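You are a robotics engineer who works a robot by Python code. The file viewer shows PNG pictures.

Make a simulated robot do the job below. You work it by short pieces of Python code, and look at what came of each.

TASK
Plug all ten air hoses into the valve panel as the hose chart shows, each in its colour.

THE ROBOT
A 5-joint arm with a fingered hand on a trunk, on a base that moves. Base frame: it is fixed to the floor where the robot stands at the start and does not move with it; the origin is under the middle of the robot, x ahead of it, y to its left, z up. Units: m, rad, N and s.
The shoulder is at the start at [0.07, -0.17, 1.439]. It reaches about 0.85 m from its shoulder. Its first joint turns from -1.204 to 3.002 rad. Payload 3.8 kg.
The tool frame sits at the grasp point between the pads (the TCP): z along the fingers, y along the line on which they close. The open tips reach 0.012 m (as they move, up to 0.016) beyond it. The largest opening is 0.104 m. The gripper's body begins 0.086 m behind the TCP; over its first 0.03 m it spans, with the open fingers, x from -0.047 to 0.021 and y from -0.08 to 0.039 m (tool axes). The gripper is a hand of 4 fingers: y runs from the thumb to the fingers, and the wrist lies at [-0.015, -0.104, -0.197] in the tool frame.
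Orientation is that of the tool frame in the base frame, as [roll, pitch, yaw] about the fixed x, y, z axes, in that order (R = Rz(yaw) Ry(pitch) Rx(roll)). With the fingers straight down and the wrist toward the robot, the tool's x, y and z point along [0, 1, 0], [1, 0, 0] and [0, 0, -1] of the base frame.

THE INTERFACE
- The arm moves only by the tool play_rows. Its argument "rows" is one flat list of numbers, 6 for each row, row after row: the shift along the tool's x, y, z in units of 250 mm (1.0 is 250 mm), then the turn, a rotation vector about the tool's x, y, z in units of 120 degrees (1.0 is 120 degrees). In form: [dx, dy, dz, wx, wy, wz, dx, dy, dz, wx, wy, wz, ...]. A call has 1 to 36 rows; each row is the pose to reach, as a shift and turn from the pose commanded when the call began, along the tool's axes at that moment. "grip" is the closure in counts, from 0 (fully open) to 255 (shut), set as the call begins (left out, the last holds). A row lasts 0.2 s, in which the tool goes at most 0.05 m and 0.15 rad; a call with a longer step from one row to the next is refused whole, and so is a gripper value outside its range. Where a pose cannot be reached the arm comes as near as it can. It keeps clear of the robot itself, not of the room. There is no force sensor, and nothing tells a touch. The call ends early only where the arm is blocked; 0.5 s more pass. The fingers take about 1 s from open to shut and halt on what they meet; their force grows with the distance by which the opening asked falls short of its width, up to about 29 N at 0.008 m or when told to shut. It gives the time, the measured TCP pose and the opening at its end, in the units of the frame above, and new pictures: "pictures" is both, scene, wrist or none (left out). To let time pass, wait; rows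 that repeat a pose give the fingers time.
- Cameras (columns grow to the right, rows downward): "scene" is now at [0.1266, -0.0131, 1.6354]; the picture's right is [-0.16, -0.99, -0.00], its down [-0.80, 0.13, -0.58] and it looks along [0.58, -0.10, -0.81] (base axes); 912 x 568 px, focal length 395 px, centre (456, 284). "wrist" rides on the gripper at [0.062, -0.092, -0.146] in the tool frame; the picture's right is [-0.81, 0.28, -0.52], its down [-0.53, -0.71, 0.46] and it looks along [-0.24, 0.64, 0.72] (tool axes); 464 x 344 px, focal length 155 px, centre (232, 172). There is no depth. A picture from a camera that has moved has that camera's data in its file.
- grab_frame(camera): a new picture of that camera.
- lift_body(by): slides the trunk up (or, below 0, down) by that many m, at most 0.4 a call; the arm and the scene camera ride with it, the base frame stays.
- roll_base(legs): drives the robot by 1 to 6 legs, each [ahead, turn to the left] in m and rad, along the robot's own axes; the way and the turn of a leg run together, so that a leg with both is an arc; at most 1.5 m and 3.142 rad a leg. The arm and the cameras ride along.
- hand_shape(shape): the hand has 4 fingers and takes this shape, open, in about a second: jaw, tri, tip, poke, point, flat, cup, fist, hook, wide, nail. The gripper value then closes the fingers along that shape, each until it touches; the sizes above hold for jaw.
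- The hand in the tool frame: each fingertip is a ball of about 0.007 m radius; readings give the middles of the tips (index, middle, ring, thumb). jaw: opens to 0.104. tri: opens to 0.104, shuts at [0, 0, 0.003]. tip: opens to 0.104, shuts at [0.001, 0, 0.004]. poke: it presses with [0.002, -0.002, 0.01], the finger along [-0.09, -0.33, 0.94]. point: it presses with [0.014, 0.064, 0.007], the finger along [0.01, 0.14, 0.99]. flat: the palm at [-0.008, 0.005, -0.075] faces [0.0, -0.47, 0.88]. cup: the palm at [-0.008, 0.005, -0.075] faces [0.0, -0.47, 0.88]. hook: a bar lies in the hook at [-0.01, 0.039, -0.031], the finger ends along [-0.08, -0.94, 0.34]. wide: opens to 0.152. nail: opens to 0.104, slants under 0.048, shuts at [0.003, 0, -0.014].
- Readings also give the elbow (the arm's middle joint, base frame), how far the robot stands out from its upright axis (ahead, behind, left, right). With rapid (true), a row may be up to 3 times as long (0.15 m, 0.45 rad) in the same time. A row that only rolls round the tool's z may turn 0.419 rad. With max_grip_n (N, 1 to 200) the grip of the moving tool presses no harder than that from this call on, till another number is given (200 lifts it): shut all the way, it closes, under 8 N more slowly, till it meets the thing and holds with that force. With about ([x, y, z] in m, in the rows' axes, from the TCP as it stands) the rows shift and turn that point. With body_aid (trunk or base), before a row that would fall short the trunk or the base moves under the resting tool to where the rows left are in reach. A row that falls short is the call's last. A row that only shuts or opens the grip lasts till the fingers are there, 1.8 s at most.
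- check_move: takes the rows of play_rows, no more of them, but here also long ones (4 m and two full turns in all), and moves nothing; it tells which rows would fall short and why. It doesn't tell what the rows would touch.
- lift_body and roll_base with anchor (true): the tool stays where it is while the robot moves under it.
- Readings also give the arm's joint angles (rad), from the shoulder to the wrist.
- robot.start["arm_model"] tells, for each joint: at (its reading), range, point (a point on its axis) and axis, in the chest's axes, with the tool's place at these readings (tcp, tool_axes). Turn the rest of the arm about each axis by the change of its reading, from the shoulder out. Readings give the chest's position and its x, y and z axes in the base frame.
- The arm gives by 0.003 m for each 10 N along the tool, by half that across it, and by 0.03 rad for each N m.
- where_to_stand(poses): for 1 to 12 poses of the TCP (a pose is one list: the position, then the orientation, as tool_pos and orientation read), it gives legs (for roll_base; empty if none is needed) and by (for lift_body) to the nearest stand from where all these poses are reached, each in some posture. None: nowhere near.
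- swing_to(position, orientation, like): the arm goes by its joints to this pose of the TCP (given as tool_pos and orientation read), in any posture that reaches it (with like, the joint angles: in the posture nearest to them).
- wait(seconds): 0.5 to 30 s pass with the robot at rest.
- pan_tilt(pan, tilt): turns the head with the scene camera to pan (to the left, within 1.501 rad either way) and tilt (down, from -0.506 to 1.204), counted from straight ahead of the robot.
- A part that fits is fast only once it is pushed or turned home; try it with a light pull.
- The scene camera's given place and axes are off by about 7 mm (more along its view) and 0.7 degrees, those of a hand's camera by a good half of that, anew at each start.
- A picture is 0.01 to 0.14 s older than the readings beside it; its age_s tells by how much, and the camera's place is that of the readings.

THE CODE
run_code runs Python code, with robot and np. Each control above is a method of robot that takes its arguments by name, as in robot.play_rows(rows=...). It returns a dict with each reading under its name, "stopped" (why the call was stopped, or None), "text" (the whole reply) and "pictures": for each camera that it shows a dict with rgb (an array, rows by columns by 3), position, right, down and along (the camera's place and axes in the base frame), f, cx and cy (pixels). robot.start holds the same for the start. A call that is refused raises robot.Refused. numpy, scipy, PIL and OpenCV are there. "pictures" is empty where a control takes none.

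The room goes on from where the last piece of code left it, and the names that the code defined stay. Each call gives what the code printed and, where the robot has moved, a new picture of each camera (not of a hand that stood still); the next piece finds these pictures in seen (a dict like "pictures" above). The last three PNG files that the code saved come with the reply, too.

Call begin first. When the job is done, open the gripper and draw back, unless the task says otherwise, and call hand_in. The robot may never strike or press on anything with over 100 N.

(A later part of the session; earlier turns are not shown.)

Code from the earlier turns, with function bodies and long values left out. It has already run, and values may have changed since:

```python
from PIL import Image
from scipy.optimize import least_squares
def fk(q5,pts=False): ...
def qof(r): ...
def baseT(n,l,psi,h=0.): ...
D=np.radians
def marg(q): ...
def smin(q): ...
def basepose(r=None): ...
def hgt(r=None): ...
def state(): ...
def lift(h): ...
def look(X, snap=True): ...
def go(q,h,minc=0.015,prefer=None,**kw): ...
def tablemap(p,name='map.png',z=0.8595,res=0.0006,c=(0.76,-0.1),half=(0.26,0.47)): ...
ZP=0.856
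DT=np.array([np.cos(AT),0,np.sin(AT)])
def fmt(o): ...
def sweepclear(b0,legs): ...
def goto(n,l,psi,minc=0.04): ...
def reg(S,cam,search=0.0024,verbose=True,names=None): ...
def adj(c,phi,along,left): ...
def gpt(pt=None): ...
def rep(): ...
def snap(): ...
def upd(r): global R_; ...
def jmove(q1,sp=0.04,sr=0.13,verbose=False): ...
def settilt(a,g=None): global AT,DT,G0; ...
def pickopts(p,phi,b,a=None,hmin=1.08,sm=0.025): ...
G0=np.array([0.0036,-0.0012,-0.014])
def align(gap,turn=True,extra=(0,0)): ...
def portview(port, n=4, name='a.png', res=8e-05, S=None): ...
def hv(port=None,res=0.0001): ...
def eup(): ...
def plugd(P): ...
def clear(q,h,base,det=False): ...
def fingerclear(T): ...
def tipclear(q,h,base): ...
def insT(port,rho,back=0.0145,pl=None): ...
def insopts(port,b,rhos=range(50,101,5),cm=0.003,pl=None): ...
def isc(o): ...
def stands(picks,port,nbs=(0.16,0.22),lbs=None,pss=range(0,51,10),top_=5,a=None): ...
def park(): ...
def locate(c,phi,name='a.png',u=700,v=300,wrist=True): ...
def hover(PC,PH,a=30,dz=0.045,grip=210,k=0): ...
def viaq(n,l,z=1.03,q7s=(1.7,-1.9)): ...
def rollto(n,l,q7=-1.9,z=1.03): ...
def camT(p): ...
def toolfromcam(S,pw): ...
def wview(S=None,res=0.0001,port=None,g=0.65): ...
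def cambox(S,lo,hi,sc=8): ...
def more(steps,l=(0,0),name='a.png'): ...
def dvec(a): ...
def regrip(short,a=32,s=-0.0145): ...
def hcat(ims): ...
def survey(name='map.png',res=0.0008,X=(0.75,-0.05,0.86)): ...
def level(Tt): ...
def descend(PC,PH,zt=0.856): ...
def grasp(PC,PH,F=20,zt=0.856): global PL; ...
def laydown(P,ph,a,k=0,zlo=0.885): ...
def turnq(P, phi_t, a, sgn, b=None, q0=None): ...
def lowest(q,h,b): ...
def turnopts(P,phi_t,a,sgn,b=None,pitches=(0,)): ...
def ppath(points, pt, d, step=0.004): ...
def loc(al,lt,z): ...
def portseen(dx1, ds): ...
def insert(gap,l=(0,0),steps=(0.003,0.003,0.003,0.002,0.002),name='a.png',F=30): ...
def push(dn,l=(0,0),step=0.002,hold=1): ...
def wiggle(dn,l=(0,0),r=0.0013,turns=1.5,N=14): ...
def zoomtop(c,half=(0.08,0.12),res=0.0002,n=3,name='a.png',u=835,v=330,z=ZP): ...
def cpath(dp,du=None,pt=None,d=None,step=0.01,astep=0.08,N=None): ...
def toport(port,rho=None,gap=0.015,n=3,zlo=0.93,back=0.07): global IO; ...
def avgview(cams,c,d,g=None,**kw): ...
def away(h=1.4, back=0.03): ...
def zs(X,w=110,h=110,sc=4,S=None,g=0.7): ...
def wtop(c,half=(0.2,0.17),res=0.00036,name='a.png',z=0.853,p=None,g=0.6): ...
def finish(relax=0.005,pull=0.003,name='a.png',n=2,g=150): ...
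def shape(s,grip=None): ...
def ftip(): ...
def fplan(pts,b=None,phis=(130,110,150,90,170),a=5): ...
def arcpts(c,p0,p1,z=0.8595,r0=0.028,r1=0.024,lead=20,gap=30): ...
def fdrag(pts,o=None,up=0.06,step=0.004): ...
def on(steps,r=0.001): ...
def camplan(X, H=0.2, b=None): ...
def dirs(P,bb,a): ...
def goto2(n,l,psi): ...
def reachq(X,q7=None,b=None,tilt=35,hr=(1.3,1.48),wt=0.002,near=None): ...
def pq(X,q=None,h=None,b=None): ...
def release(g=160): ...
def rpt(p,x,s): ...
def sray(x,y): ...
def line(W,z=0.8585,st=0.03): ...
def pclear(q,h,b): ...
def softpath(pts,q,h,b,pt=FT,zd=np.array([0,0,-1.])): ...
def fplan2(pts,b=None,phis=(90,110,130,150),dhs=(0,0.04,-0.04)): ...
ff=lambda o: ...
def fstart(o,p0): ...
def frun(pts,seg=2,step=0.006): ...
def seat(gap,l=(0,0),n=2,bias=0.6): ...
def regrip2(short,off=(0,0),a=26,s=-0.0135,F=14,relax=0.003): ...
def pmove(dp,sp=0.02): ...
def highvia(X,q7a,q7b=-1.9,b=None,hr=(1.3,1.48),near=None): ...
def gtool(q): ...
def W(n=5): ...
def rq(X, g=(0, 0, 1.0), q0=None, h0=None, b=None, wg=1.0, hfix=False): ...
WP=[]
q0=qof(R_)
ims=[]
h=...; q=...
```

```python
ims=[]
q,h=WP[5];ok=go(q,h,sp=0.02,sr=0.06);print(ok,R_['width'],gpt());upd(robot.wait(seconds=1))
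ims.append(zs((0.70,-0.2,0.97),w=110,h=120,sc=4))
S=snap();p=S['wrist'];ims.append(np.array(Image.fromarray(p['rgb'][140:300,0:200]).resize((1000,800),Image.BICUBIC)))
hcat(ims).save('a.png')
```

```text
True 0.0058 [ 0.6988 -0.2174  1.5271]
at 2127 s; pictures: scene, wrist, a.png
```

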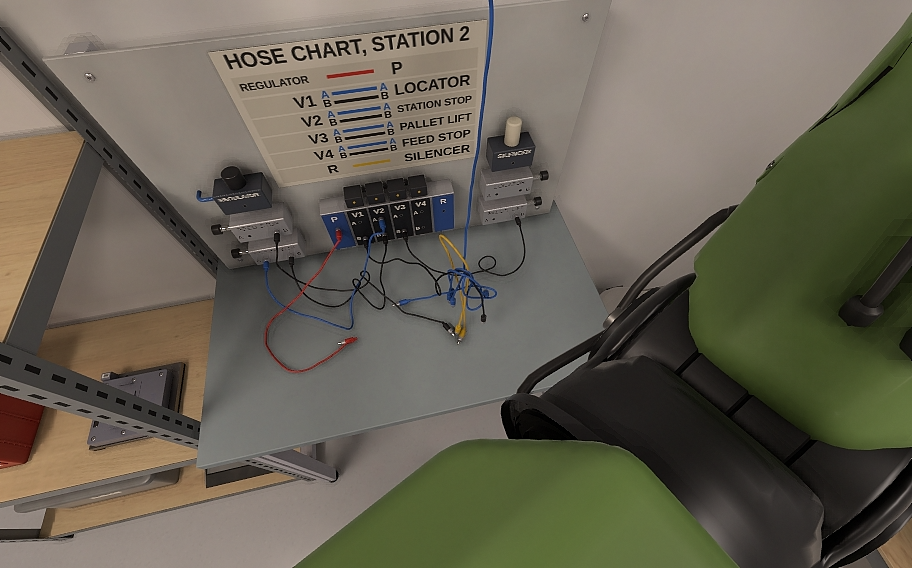

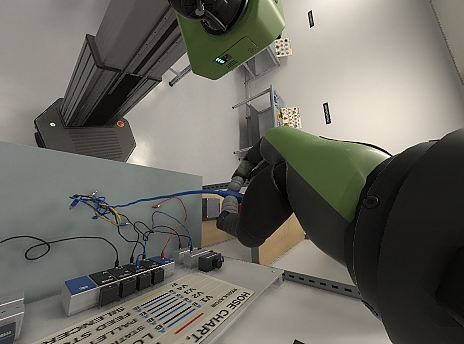

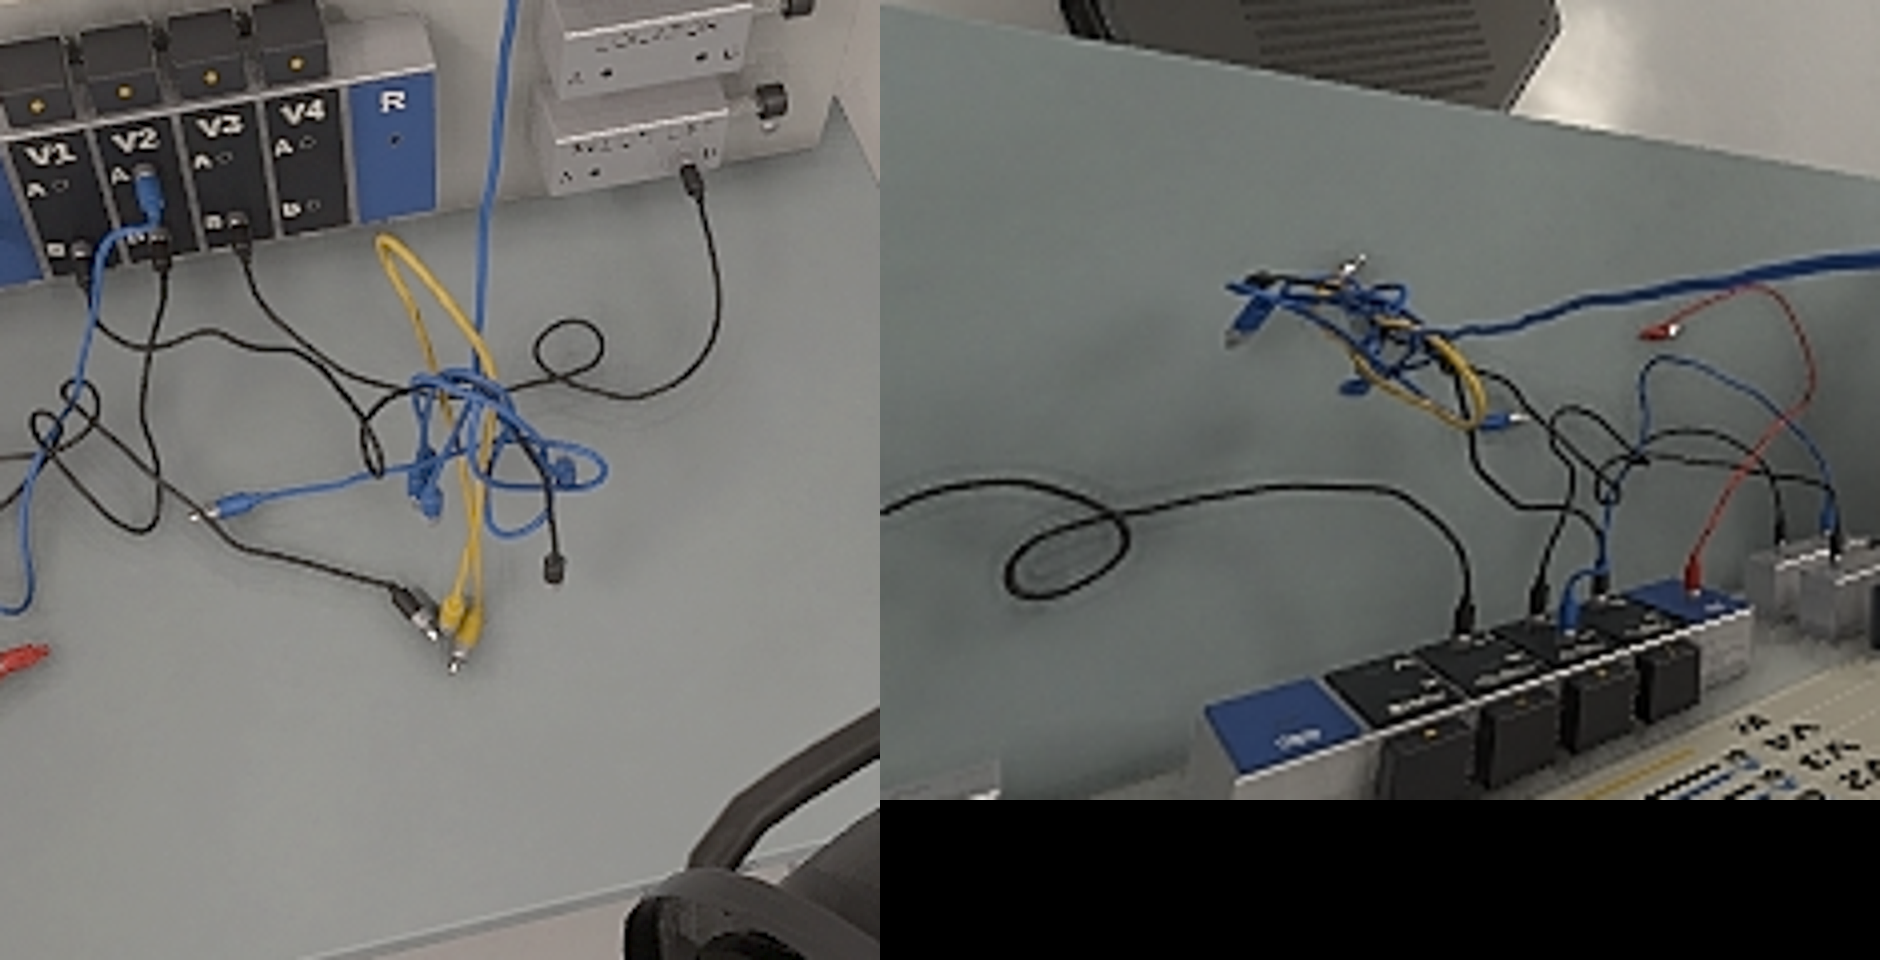

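```python
ims=[]
for X in [(0.69,-0.32,1.53),(0.69,-0.32,1.60)]:
    q,h=rq(np.array(X),(0.4,0,0.9));ok=go(q,h,sp=0.02,sr=0.06);print(ok,R_['width'],gpt());upd(robot.wait(seconds=1))
    ims.append(zs((0.70,-0.26,0.97),w=110,h=120,sc=4))
hcat(ims).save('a.png')
```

```text
rq [0.   2.34 1.2  1.87 1.  ] h 1.37 [ 0.69 -0.32  1.53] g [ 0.44 -0.04  0.9 ] s 0.113 m 0.14
True 0.0049 [ 0.692  -0.321   1.5284]
rq [0.01 2.39 1.16 1.87 1.06] h 1.42 [ 0.69 -0.32  1.6 ] g [ 0.41 -0.    0.91] s 0.107 m 0.14
True 0.0045 [ 0.6888 -0.3201  1.5993]
at 2136 s; pictures: scene, wrist, a.png
```

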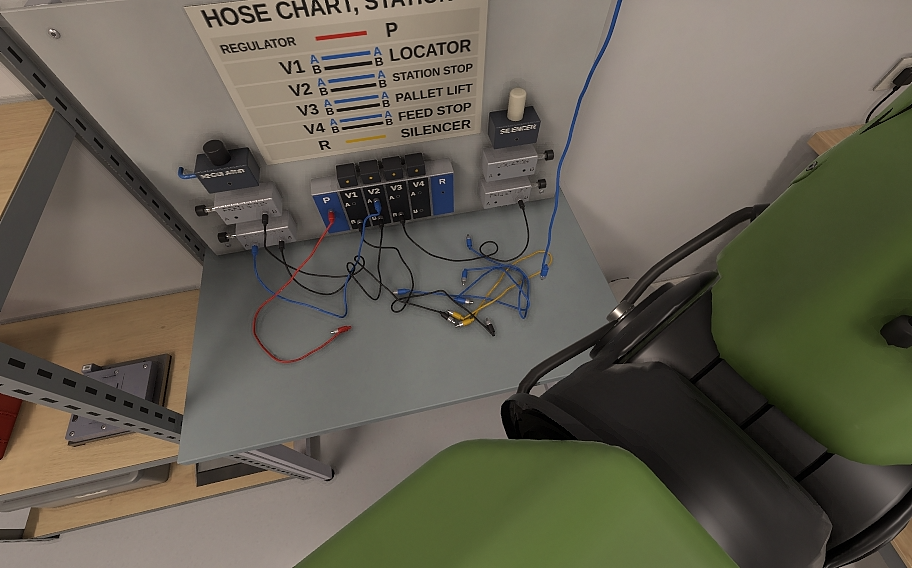

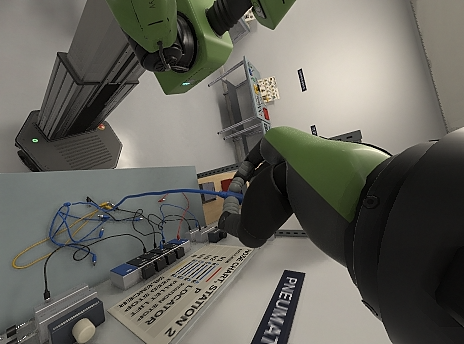

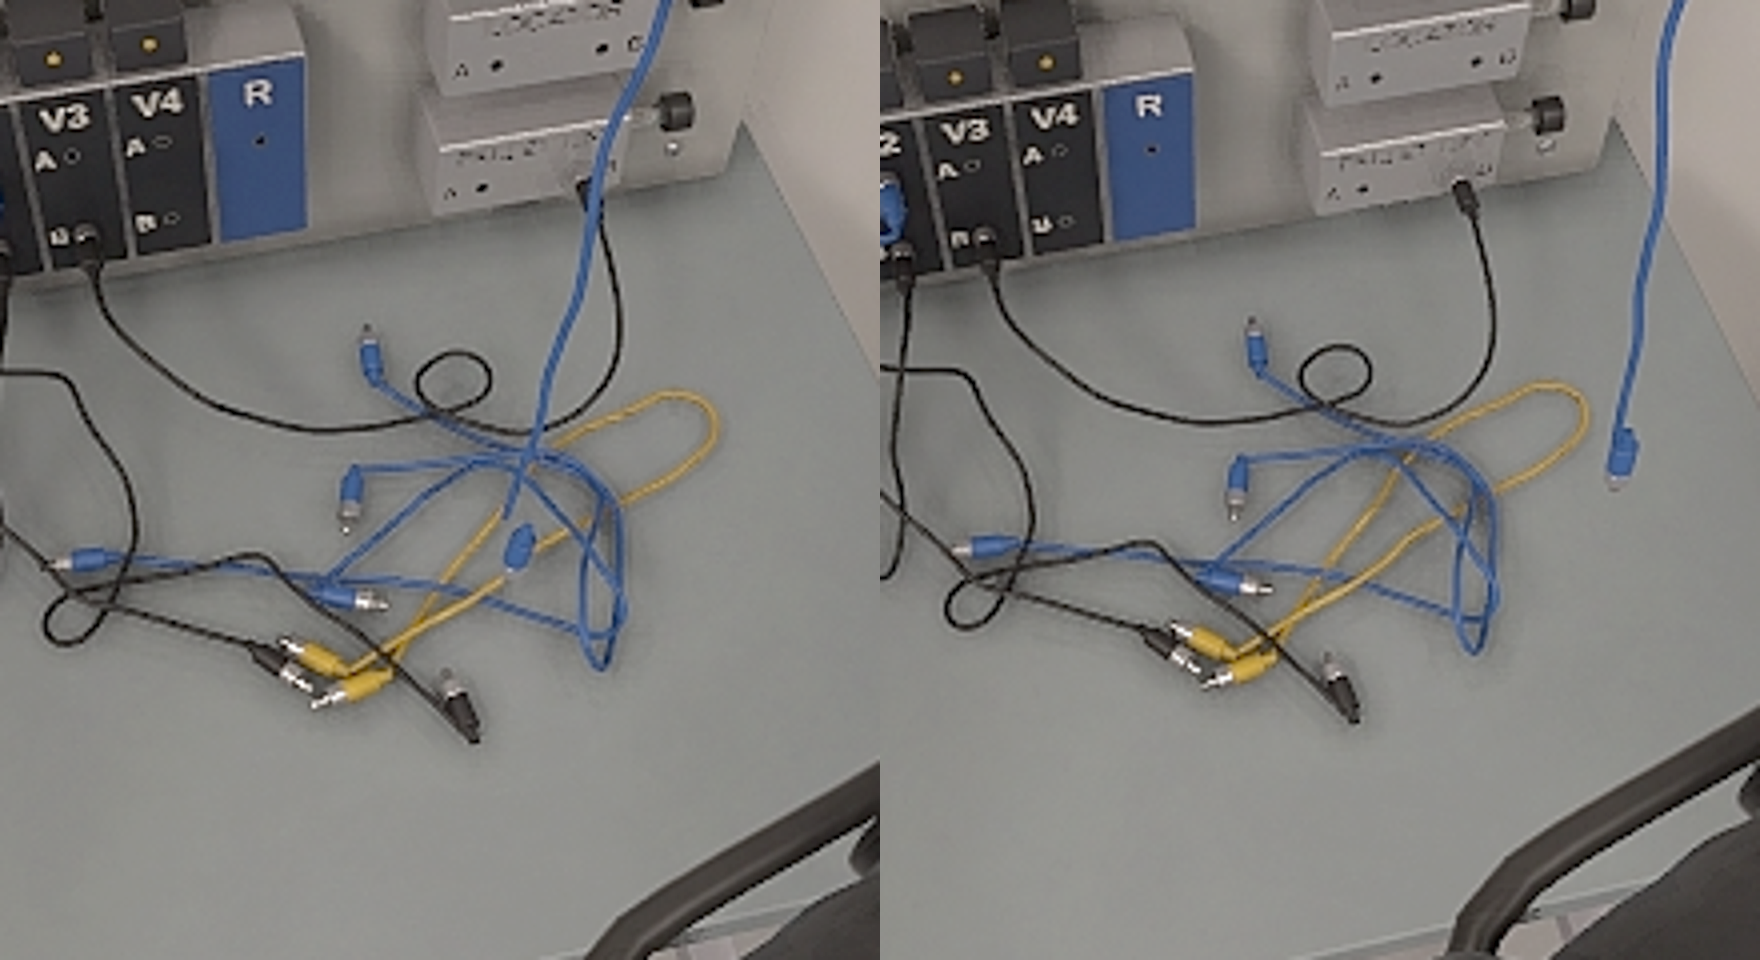

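```python
S=snap();ps=reg(S,'scene',verbose=False);tablemap(ps,'a.png',z=ZP,res=0.0008)
b=basepose()
for P in [(0.60,-0.42),(0.64,-0.46),(0.58,-0.30),(0.58,-0.12)]:
    print(P,dirs(P,b,10),dirs(P,b,30))
```

```text
(0.6, -0.42) [-30, -20, -10, 0, 10, 20, 30, 90, 100, 110, 120, 130] [0, 80, 90, 100, 110, 120, 130]
(0.64, -0.46) [-20, -10, 0, 10, 20, 30, 80, 90, 100, 110, 120, 130, 140] [-20, -10, 0, 70, 80, 90, 100, 110, 120, 130, 140]
(0.58, -0.3) [100, 110, 120, 130, 140] [80, 90, 100, 110, 120, 130, 140]
(0.58, -0.12) [] [140]
at 2140 s; pictures: a.png
```

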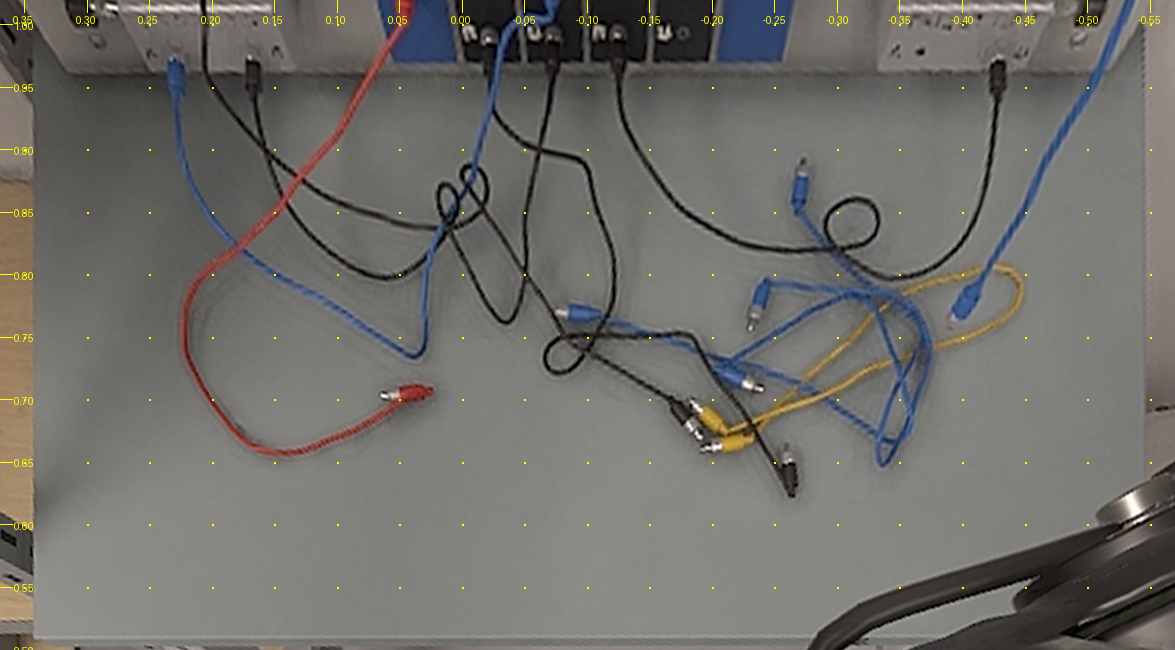

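```python
q,h=qof(R_),hgt();WP=[]
for X in [(0.64,-0.2,1.53),(0.59,-0.06,1.45),(0.60,-0.17,1.405),(0.615,-0.28,1.33),(0.66,-0.37,1.18)]:
    q,h=rq(np.array(X),(0.4,0,0.9),q,h,hfix=True,wg=0.6);WP.append((q,h))
```

```text
rq [0.21 2.43 1.83 1.25 1.23] h 1.42 [ 0.64 -0.2   1.53] g [0.46 0.02 0.89] s 0.121 m 0.14
rq [0.2  1.51 2.39 0.43 1.11] h 1.42 [ 0.592 -0.079  1.451] g [ 0.59 -0.71  0.38] s 0.024 m 0.12
rq [-0.01  2.26  2.07  1.15  0.96] h 1.42 [ 0.6   -0.17   1.405] g [ 0.39 -0.15  0.91] s 0.070 m 0.31
rq [-0.58  2.18  1.63  1.87  0.56] h 1.42 [ 0.616 -0.278  1.332] g [ 0.22 -0.6   0.77] s 0.034 m 0.14
rq [-0.96  1.93  1.25  1.76  0.18] h 1.42 [ 0.66 -0.37  1.18] g [ 0.39 -0.51  0.77] s 0.082 m 0.19
at 2140 s; pictures: none, as the robot has not moved
```

```python
q,h=rq(np.array((0.61,-0.18,1.53)),(0.4,0,0.9),wg=0.6);assert go(q,h,sp=0.025,sr=0.08)
b=basepose();goto(b[0],b[1],39);print(R_['width'],gpt())
q,h=qof(R_),hgt();WP=[]
for X in [(0.59,-0.06,1.445),(0.60,-0.17,1.405),(0.615,-0.27,1.33)]:
    q,h=rq(np.array(X),(0.4,0,0.9),q,h,wg=0.6);WP.append((q,h))
look((0.62,-0.1,0.9));ims=[]
for i,(q,h) in enumerate(WP):
    if i==0: lift(h);jmove(q,sp=0.02,sr=0.07);upd(robot.wait(seconds=1))
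    else: jmove(q,sp=0.02,sr=0.07);lift(h)
    print(R_['width'],gpt());ims.append(zs((0.62,-0.12,0.88),w=100,h=100,sc=3))
hcat(ims).save('a.png')
```

```text
rq [0.15 2.41 2.   1.19 1.06] h 1.48 [ 0.61 -0.18  1.53] g [0.42 0.03 0.91] s 0.101 m 0.16
t=2146 base n 0.200 l -0.122 psi 39.4 h 1.480 q [0.148 2.41  1.995 1.199 1.063] tcp [ 0.6162 -0.0621  1.52  ] w 0.0054 out [0.386, 0.272, 0.309, 0.473]
0.0054 [ 0.613  -0.0706  1.5313]
rq [0.11 2.39 2.12 1.09 1.03] h 1.43 [ 0.59  -0.06   1.445] g [ 0.4  -0.    0.92] s 0.081 m 0.18
rq [0.33 2.29 1.72 1.76 1.09] h 1.27 [ 0.6   -0.17   1.405] g [ 0.42 -0.04  0.91] s 0.124 m 0.25
rq [0.6  2.2  1.3  1.87 1.54] h 1.08 [ 0.615 -0.269  1.33 ] g [ 0.58 -0.22  0.79] s 0.123 m 0.14
0.0047 [ 0.5914 -0.0595  1.4463]
0.0043 [ 0.6    -0.1699  1.4052]
0.0038 [ 0.6136 -0.2719  1.33  ]
at 2161 s; pictures: scene, wrist, a.png
```

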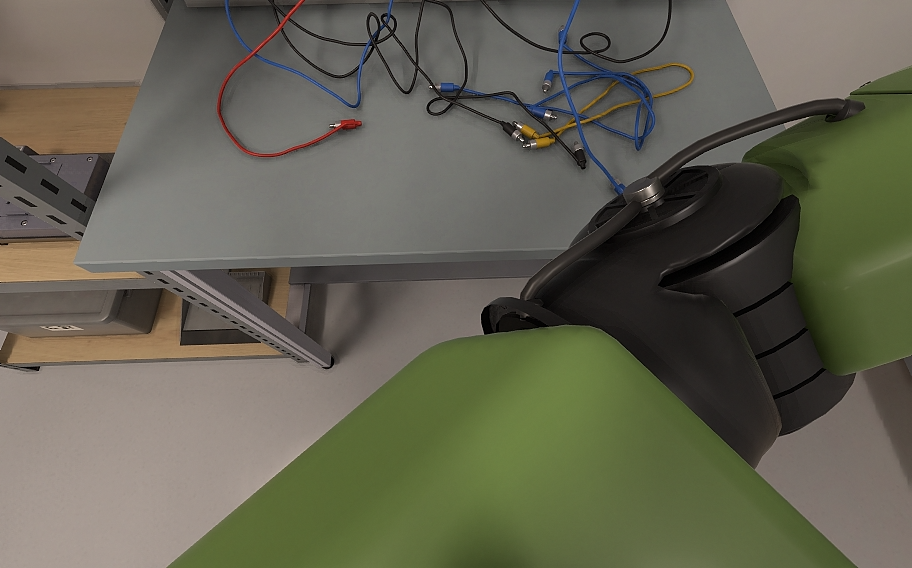

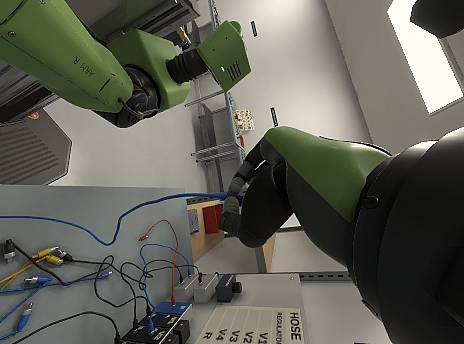

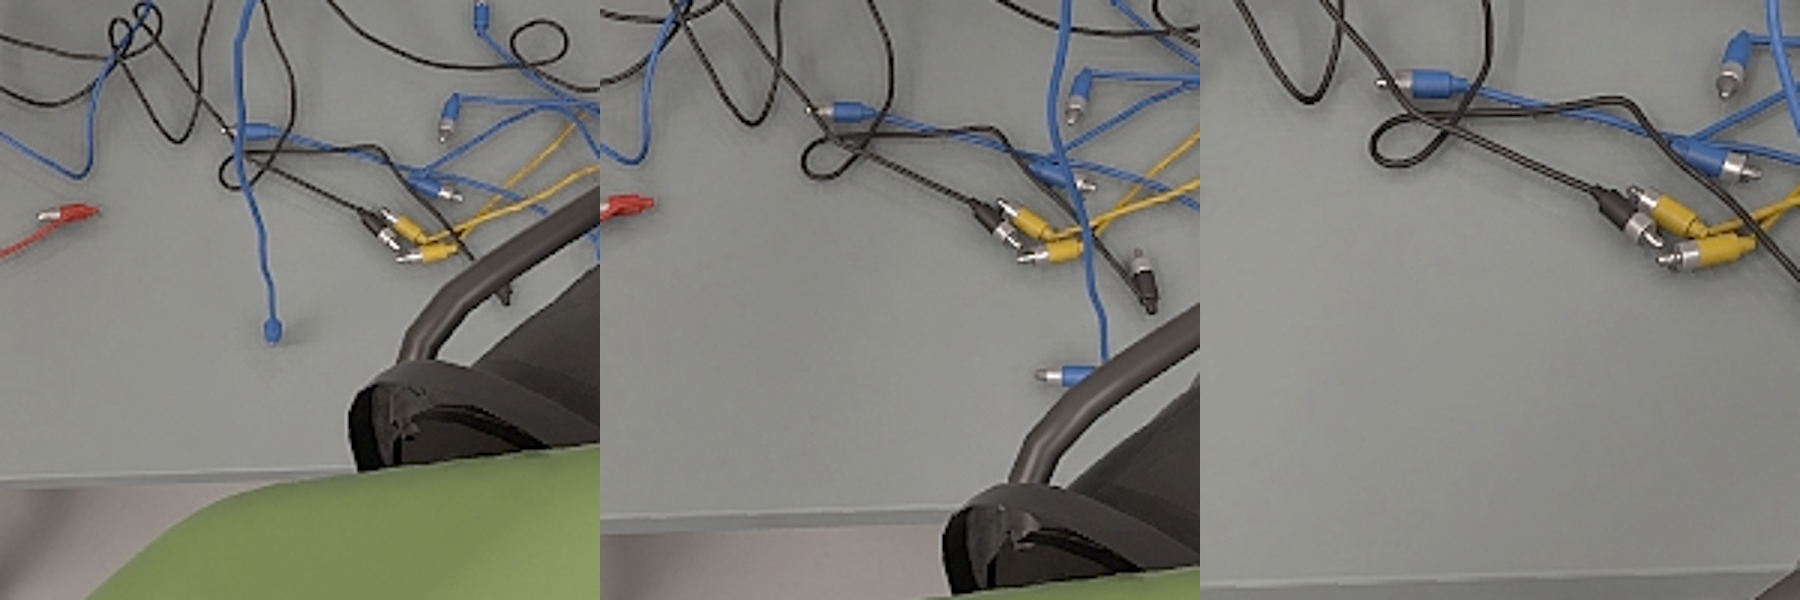

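```python
state();q,h=qof(R_),hgt();WP=[]
for X in [(0.68,-0.33,1.2),(0.70,-0.40,1.06),(0.69,-0.45,0.94),(0.68,-0.46,0.875)]:
    q,h=rq(np.array(X),(0.2,0,1),q,h,hfix=True,wg=0.4);WP.append((q,h));T=baseT(*basepose(),h)@fk(q);u=T[:3,:3]@DT;print('  phi %.0f'%np.degrees(np.arctan2(u[1],u[0])),clear(q,h,basepose(),True))
```

```text
t=2161 base n 0.199 l -0.123 psi 39.3 h 1.080 q [0.607 2.201 1.297 1.871 1.543] tcp [ 0.6182 -0.2612  1.3213] w 0.0038 out [0.272, 0.272, 0.309, 0.584]
Traceback (most recent call last):
  File "code293", line 3, in <module>
    q,h=rq(np.array(X),(0.2,0,1),q,h,hfix=True,wg=0.4);WP.append((q,h));T=baseT(*basepose(),h)@fk(q);u=T[:3,:3]@DT;print('  phi %.0f'%np.degrees(np.arctan2(u[1],u[0])),clear(q,h,basepose(),True))
        ~~^^^^^^^^^^^^^^^^^^^^^^^^^^^^^^^^^^^^^^^^^^^^
  File "code284", line 7, in rq
    s=least_squares(f,np.r_[q0,min(h0,1.479)],bounds=([-4]*5+[1.08],[4]*5+[1.48]));q=s.x[:5];h=h0 if hfix else s.x[5];T=baseT(*b,h)@fk(q)
ValueError: Initial guess is outside of provided bounds
at 2161 s; pictures: none, as the robot has not moved
```

```python
def rq(X,g=(0,0,1.),q0=None,h0=None,b=None,wg=1.0,hfix=False,wh=0.5):
    q0=qof(R_) if q0 is None else q0;h0=hgt() if h0 is None else h0;b=b or basepose();g=np.array(g)/np.linalg.norm(g);X=np.array(X)
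    def f(x):
        q=x[:5];h=h0 if hfix else x[5];T=baseT(*b,h)@fk(q)
        return np.r_[((T@np.r_[G0,1])[:3]-X)*40,wg*(T[:3,:3].T@[0,0,-1.]-g),0.25*(q-q0),wh*(x[5]-h0),15*max(0,0.14-marg(q)),15*max(0,0.055-smin(q)),40*max(0,min(0.04,X[2]-0.865)-min(clear(q,h,b),tipclear(q,h,b)))]
    s=least_squares(f,np.r_[q0,np.clip(h0,1.081,1.479)],bounds=([-4]*5+[1.08],[4]*5+[1.48]));q=s.x[:5];h=h0 if hfix else s.x[5];T=baseT(*b,h)@fk(q);u=T[:3,:3]@DT
    print('rq',np.round(q,2),'h %.2f'%h,np.round((T@np.r_[G0,1])[:3],3),'g',np.round(T[:3,:3].T@[0,0,-1.],2),'s %.3f m %.2f phi %.0f'%(smin(q),marg(q),np.degrees(np.arctan2(u[1],u[0]))))
    return q,h
q,h=qof(R_),hgt();WP=[]
for X in [(0.68,-0.33,1.2),(0.70,-0.40,1.06),(0.69,-0.45,0.94),(0.68,-0.46,0.875)]:
    q,h=rq(X,(0.2,0,1),q,h,hfix=True,wg=0.4);WP.append((q,h));print('  ',clear(q,h,basepose(),True))
for P in [(0.68,-0.46),(0.62,-0.44)]: print(P,dirs(P,basepose(),10))
```

```text
rq [0.61 1.58 1.1  1.94 2.5 ] h 1.08 [ 0.703 -0.296  1.228] g [-0.31 -0.79  0.53] s 0.083 m 0.07 phi -153
   (0.0664, 'siltop', 4)
rq [-0.13  1.57  0.66  2.02  2.51] h 1.08 [ 0.787 -0.351  1.044] g [-0.87 -0.36  0.34] s 0.018 m -0.02 phi 176
   (0.0337, 'rcyl', 6)
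rq [-0.83  1.57  0.44  1.99  2.3 ] h 1.08 [ 0.752 -0.445  0.901] g [-0.86  0.19  0.47] s 0.047 m 0.02 phi 122
   (0.0482, 'table', 6)
rq [-1.05  1.53  0.51  1.93  2.61] h 1.08 [ 0.714 -0.463  0.856] g [-0.77  0.6   0.23] s 0.064 m 0.07 phi 80
   (-0.0193, 'table', 6)
(0.68, -0.46) [30, 100, 110, 120, 130, 140]
(0.62, -0.44) [20, 120, 130]
at 2161 s; pictures: none, as the robot has not moved
```

```python
b=basepose()
for P,ph in [((0.68,-0.46),135),((0.70,-0.46),140)]:
    settilt(10);o=pickopts(np.array([P[0],P[1],ZP+0.002]),D(ph),b);print([fmt(x) for x in o])
o=o[0] if o else pickopts(np.array([0.68,-0.46,ZP+0.002]),D(135),b)[0]
q0=qof(R_)
for t in np.linspace(0,1,9):
    q=q0+(o['q']-q0)*t;print(round(t,2),np.round((baseT(*b,1.08)@fk(q)@np.r_[G0,1])[:3],2),gtool(q),round(smin(q),3),clear(q,1.08,b,True))
```

```text
['q=[-1.01  1.19  1.11  0.67  1.21] h=1.361 c=0.05 m=0.141 s=0.107']
['q=[-1.03  1.27  1.08  0.75  1.21] h=1.338 c=0.05 m=0.126 s=0.104']
0.0 [ 0.61 -0.27  1.33] [ 0.89 -0.22  0.39] 0.123 (0.2109, 'table', 17)
0.12 [ 0.69 -0.23  1.29] [ 0.83 -0.38  0.42] 0.136 (0.1667, 'plate', 4)
0.25 [ 0.76 -0.2   1.22] [ 0.73 -0.51  0.46] 0.121 (0.0964, 'plate', 4)
0.38 [ 0.82 -0.19  1.13] [ 0.61 -0.59  0.53] 0.065 (0.0115, 'siltop', 4)
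0.5 [ 0.85 -0.19  1.02] [ 0.49 -0.61  0.62] 0.009 (-0.016, 'sil', 8)
0.62 [ 0.86 -0.22  0.9 ] [ 0.39 -0.56  0.73] 0.07 (-0.0026, 'rcyl', 8)
0.75 [ 0.84 -0.28  0.78] [ 0.33 -0.44  0.84] 0.098 (-0.0349, 'table', 7)
0.88 [ 0.79 -0.36  0.68] [ 0.31 -0.24  0.92] 0.105 (-0.0713, 'table', 8)
1.0 [ 0.7  -0.46  0.6 ] [ 0.34 -0.    0.94] 0.104 (-0.047, 'table', 9)
at 2161 s; pictures: none, as the robot has not moved
```

```python
print(dirs((0.60,0.0),b,10))
path=[([0,2.34,1.2,1.87,1.0],1.08),([-0.41,2.39,1.61,1.5,0.6],1.08),([-0.73,2.21,1.69,1.11,0.6],1.22),([-0.84,1.95,1.87,0.47,0.8],1.30)]
qq=qof(R_)
for q,h in path:
    q=np.array(q);print([ (np.round((baseT(*b,h)@fk(qq+(q-qq)*t)@np.r_[G0,1])[:3],2).tolist(),round(smin(qq+(q-qq)*t),3),round(clear(qq+(q-qq)*t,h,b),3)) for t in (0,0.5,1)]);qq=q
```

```text
[]
[([0.61, -0.27, 1.33], np.float64(0.123), 0.211), ([0.67, -0.23, 1.29], np.float64(0.12), 0.189), ([0.72, -0.18, 1.24], np.float64(0.113), 0.123)]
[([0.72, -0.18, 1.24], np.float64(0.113), 0.123), ([0.73, -0.12, 1.14], np.float64(0.114), 0.094), ([0.7, -0.09, 1.03], np.float64(0.054), 0.098)]
[([0.7, -0.09, 1.17], np.float64(0.054), 0.098), ([0.71, -0.09, 1.08], np.float64(0.004), 0.091), ([0.7, -0.1, 1.0], np.float64(0.06), 0.087)]
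[([0.7, -0.1, 1.08], np.float64(0.06), 0.101), ([0.71, -0.1, 1.02], np.float64(0.094), 0.128), ([0.71, -0.12, 0.97], np.float64(0.108), 0.14)]
at 2161 s; pictures: none, as the robot has not moved
```

```python
for q,h in path:
    if abs(h-hgt())>0.01: lift(h)
    ok=jmove(q,sp=0.04,sr=0.13);print(ok,R_['width'],np.round(gpt(),3));assert ok
for P in [(0.60,0.0),(0.60,-0.06),(0.62,-0.04)]: print(P,dirs(P,basepose(),10),dirs(P,basepose(),30))
look((0.62,-0.15,0.88));Image.fromarray(zs((0.65,-0.17,0.88),w=150,h=120,sc=3)).save('a.png')
```

```text
True 0.0038 [ 0.724 -0.183  1.238]
True 0.0039 [ 0.705 -0.088  1.03 ]
True 0.0031 [ 0.705 -0.1    0.999]
True 0.0033 [ 0.706 -0.116  0.966]
(0.6, 0.0) [] []
(0.6, -0.06) [160, 170, 180, 190, 200, 210] [130, 140, 150, 160, 170, 180]
(0.62, -0.04) [160, 170, 180, 190] [130, 140, 150, 160, 170]
at 2173 s; pictures: scene, wrist, a.png
```

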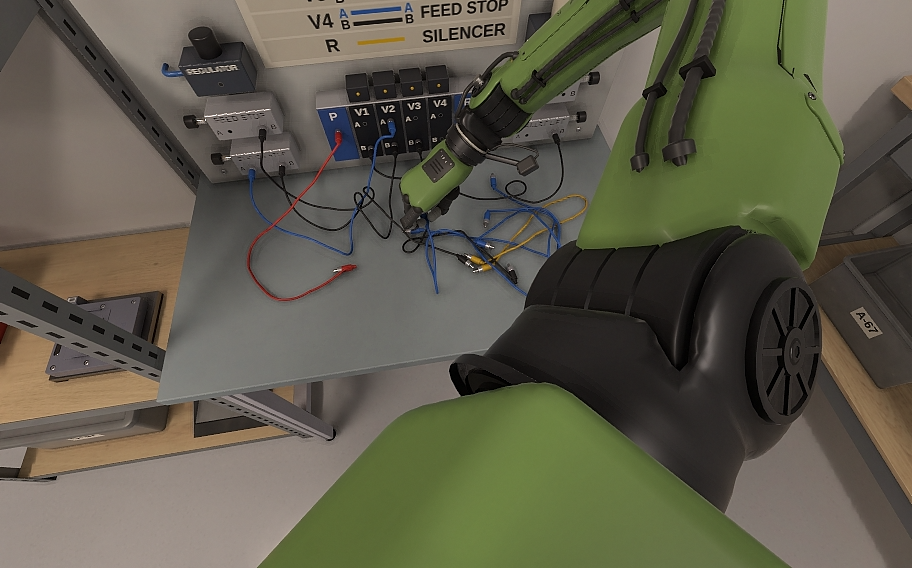

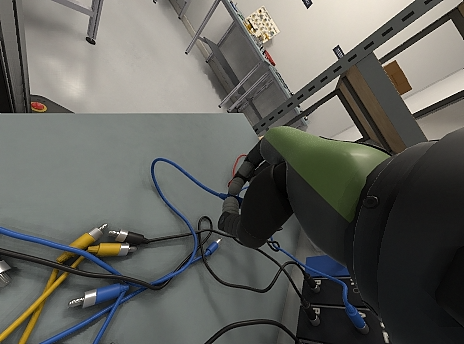

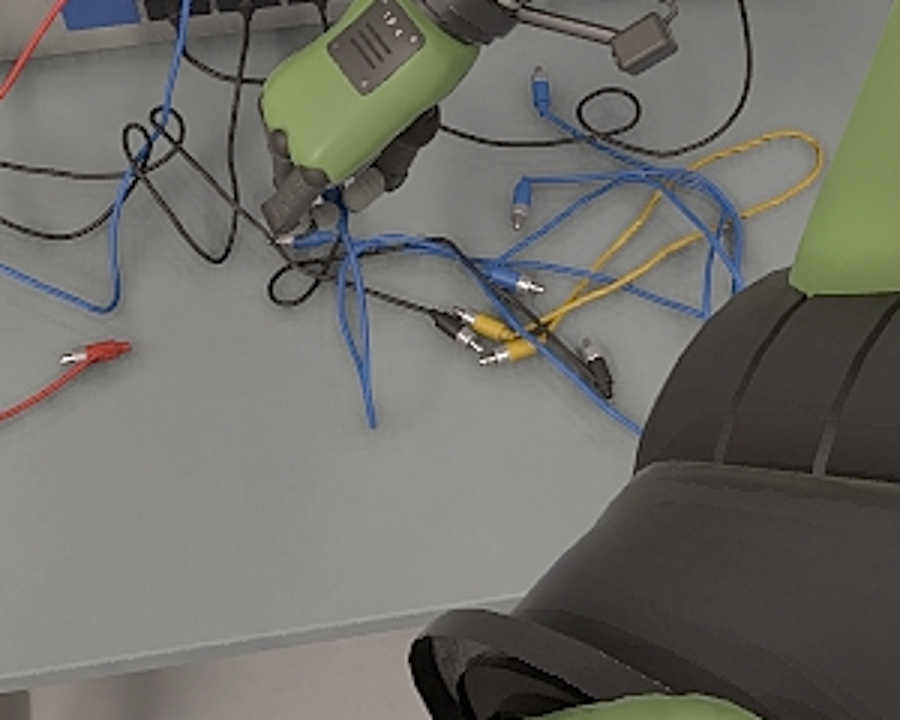

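```python
laydown((0.625,-0.05),140,30,zlo=0.89);lift(1.45);print(park())
S,ps=survey('a.png',X=(0.7,-0.1,0.86))
```

```text
G [ 0.6265 -0.0493  0.8607] phi 139.9 pitch 0.0 ytilt 0.2 h 1.155 w 0.0066 tips [ 0.0052  0.0083 -0.015   0.0047 -0.0115 -0.0156] tipz [0.8624 0.8626]
True
at 2190 s; pictures: scene, wrist, a.png
```

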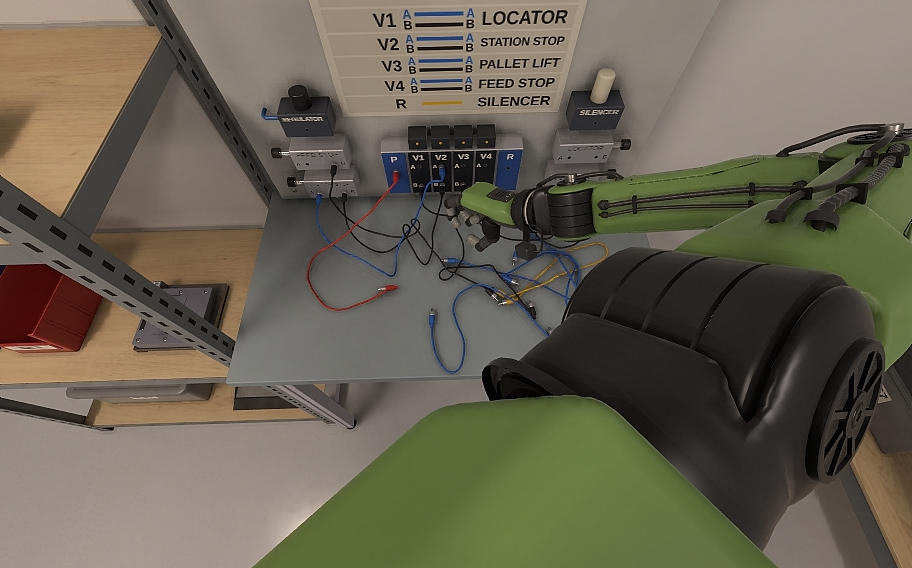

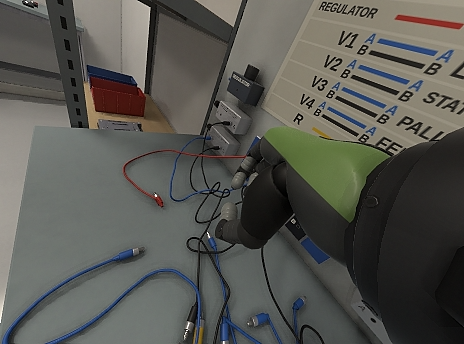

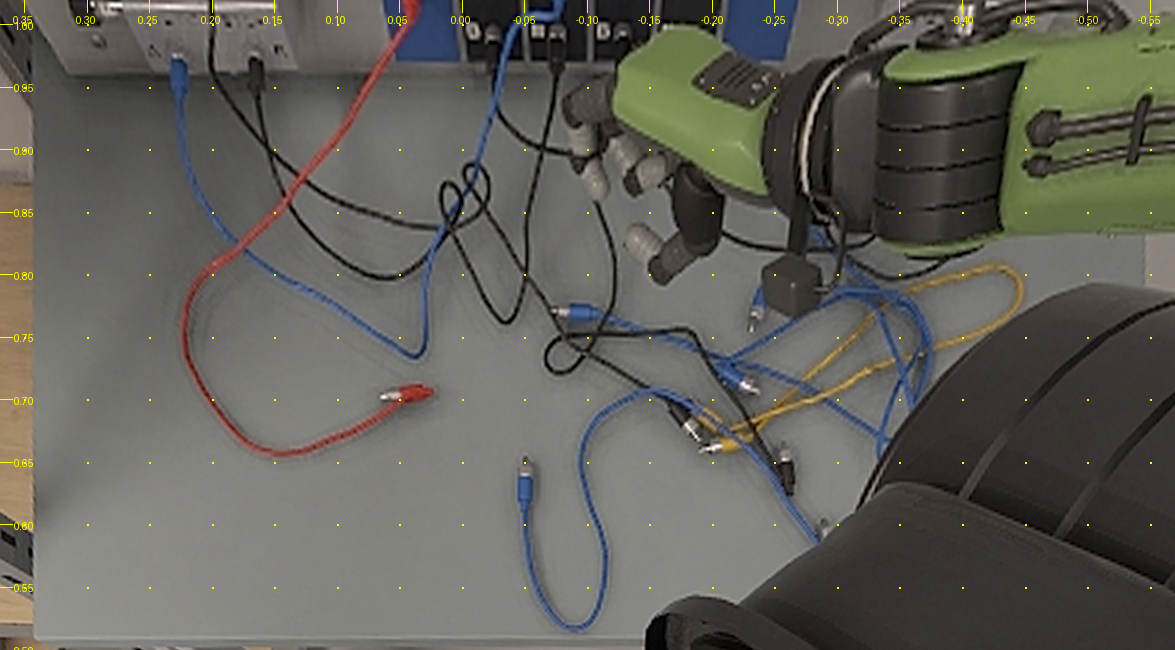

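```python
settilt(30)
for a in (30,20):
    res=stands([((0.63,-0.05,ZP),0,a)],None,nbs=(0.16,0.22),lbs=np.arange(0.15,0.42,0.05),pss=(10,20,30,40),top_=4)
for bb in [(0.22,0.3,D(30)),(0.22,0.35,D(30)),(0.22,0.28,D(40)),(0.22,0.35,D(35)),(0.22,0.40,D(25))]:
    I=insopts('FA',bb,range(70,101,5))
    print(np.round(bb,2),[(o['rho'],round(o['vis'],1),round(o['m'],2),round(float(o['s']),3),round(o['fc'],3),round(float(o['h']),2)) for o in I],round(sweepclear(bb,[[0,0.01]]),3));print('   ',dirs((0.63,-0.05),bb,30))
```

```text
8.28 n 0.22 l 0.35 psi 10 | q=[-0.57  1.    2.15 -1.49  2.54] h=1.253 c=0.042 m=0.36 s=0.062 || 
8.22 n 0.16 l 0.30 psi 20 | q=[-0.52  0.94  2.06 -1.55  2.59] h=1.27 c=0.042 m=0.412 s=0.074 || 
8.21 n 0.16 l 0.35 psi 10 | q=[-0.31  0.86  2.01 -1.5   2.29] h=1.249 c=0.042 m=0.501 s=0.073 || 
8.13 n 0.22 l 0.40 psi 10 | q=[-0.63  1.04  1.96 -1.26  2.6 ] h=1.291 c=0.042 m=0.4 s=0.047 || 
8.33 n 0.22 l 0.30 psi 20 | q=[-0.6   0.84  2.05 -1.57  2.49] h=1.318 c=0.046 m=0.442 s=0.067 || 
8.33 n 0.22 l 0.35 psi 10 | q=[-0.42  0.8   1.99 -1.52  2.23] h=1.303 c=0.046 m=0.488 s=0.067 || 
8.31 n 0.22 l 0.25 psi 30 | q=[-0.72  0.83  2.09 -1.62  2.7 ] h=1.329 c=0.046 m=0.305 s=0.065 || 
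8.24 n 0.22 l 0.40 psi 10 | q=[-0.43  0.8   1.75 -1.27  2.23] h=1.352 c=0.046 m=0.726 s=0.058 || 
[0.22 0.3  0.52] [(70, 1.4, 0.29, 0.102, 0.002, 1.3), (75, 6.2, 0.35, 0.101, 0.007, 1.28), (80, 11.2, 0.41, 0.099, 0.012, 1.26), (85, 12.4, 0.47, 0.098, 0.017, 1.24), (90, 12.8, 0.53, 0.096, 0.017, 1.23), (95, 13.2, 0.59, 0.095, 0.017, 1.21)] 0.129
    [90, 100, 110, 120]
[0.22 0.35 0.52] [(70, 6.1, 0.25, 0.101, 0.002, 1.32), (75, 10.2, 0.31, 0.1, 0.007, 1.3), (80, 10.5, 0.37, 0.099, 0.012, 1.29), (85, 10.9, 0.43, 0.099, 0.017, 1.27), (90, 11.3, 0.49, 0.098, 0.017, 1.25), (95, 11.6, 0.54, 0.098, 0.017, 1.24), (100, 12.0, 0.6, 0.097, 0.016, 1.22)] 0.079
    [80, 90, 100, 110, 120]
[0.22 0.28 0.7 ] [(70, 5.2, 0.22, 0.106, 0.002, 1.37), (75, 8.3, 0.28, 0.106, 0.007, 1.36), (80, 8.5, 0.33, 0.106, 0.012, 1.35), (85, 8.6, 0.39, 0.107, 0.017, 1.34), (90, 8.8, 0.44, 0.108, 0.017, 1.33), (95, 9.0, 0.49, 0.11, 0.017, 1.32)] 0.057
    [100, 110, 120, 130]
[0.22 0.35 0.61] [(70, 8.1, 0.22, 0.103, 0.002, 1.36), (75, 8.3, 0.27, 0.103, 0.007, 1.35), (80, 8.6, 0.33, 0.103, 0.012, 1.33), (85, 8.8, 0.38, 0.103, 0.017, 1.32), (90, 9.1, 0.44, 0.104, 0.017, 1.31), (95, 9.3, 0.49, 0.105, 0.017, 1.3), (100, 9.6, 0.54, 0.106, 0.016, 1.29)] 0.034
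    [90, 100, 110, 120]
[0.22 0.4  0.44] [(70, 8.9, 0.27, 0.095, 0.002, 1.29), (75, 11.0, 0.34, 0.093, 0.007, 1.27), (80, 11.5, 0.4, 0.091, 0.012, 1.25), (85, 12.0, 0.46, 0.088, 0.017, 1.23), (90, 12.6, 0.53, 0.084, 0.017, 1.2), (95, 13.1, 0.6, 0.08, 0.017, 1.18)] 0.072
    [70, 80, 90, 100, 110, 120, 130]
at 2190 s; pictures: none, as the robot has not moved
```

```python
lift(1.47);print(goto2(0.175,0.29,20))
print(dirs((0.63,-0.05),basepose(),30))
locate((0.63,-0.05),0,u=600,v=300)
```

```text
t=2203 base n 0.171 l 0.288 psi 20.5 h 1.469 q [-0.698  1.306  2.1   -0.302  1.405] tcp [0.6598 0.1313 1.086 ] w 0.02 out [0.452, 0.272, 0.309, 0.572]
True
[-100, -10, 0, 10, 60, 70, 80, 90, 100, 110, 120, 130, 140, 150]
at 2204 s; pictures: scene, wrist, a.png
```

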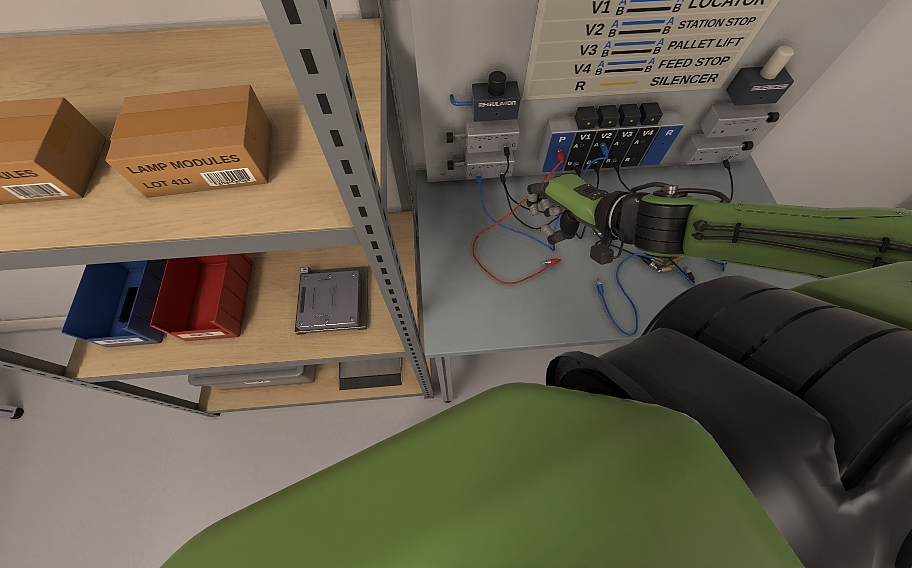

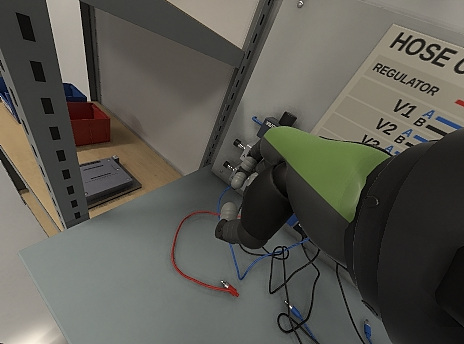

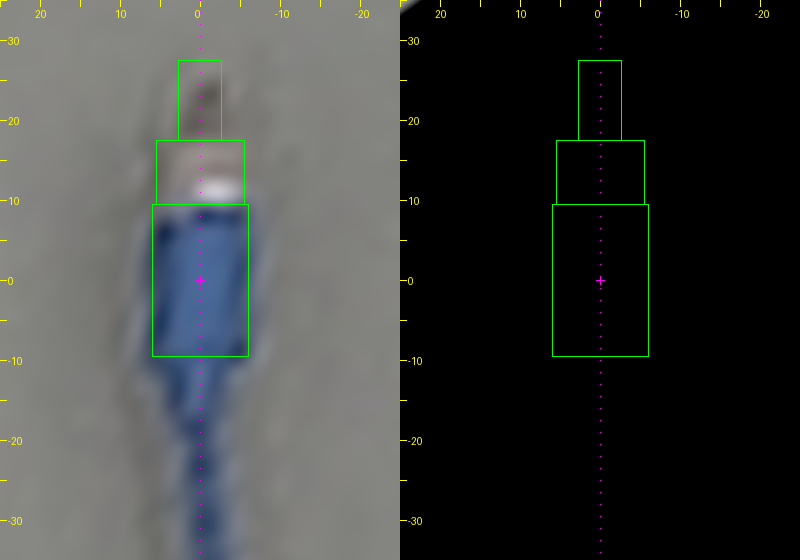

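```python
PC=adj((0.63,-0.05),0,-0.5,0);PH=-2
hover(PC,PH,30);rep();print(clear(qof(R_),hgt(),basepose(),True))
locate(PC,PH,u=600,v=300)
```

```text
q=[-0.53  0.93  2.14 -1.65  2.63] h=1.261 c=0.044 m=0.361 s=0.078
G [ 0.629  -0.0509  0.901 ] phi -1.8 pitch -0.3 ytilt -0.1 h 1.305 w 0.0200 tips [ 0.0025  0.0159 -0.0136  0.002  -0.0176 -0.0151] tipz [0.9001 0.9012]
(0.0863, 'table', 7)
at 2211 s; pictures: scene, wrist, a.png
```

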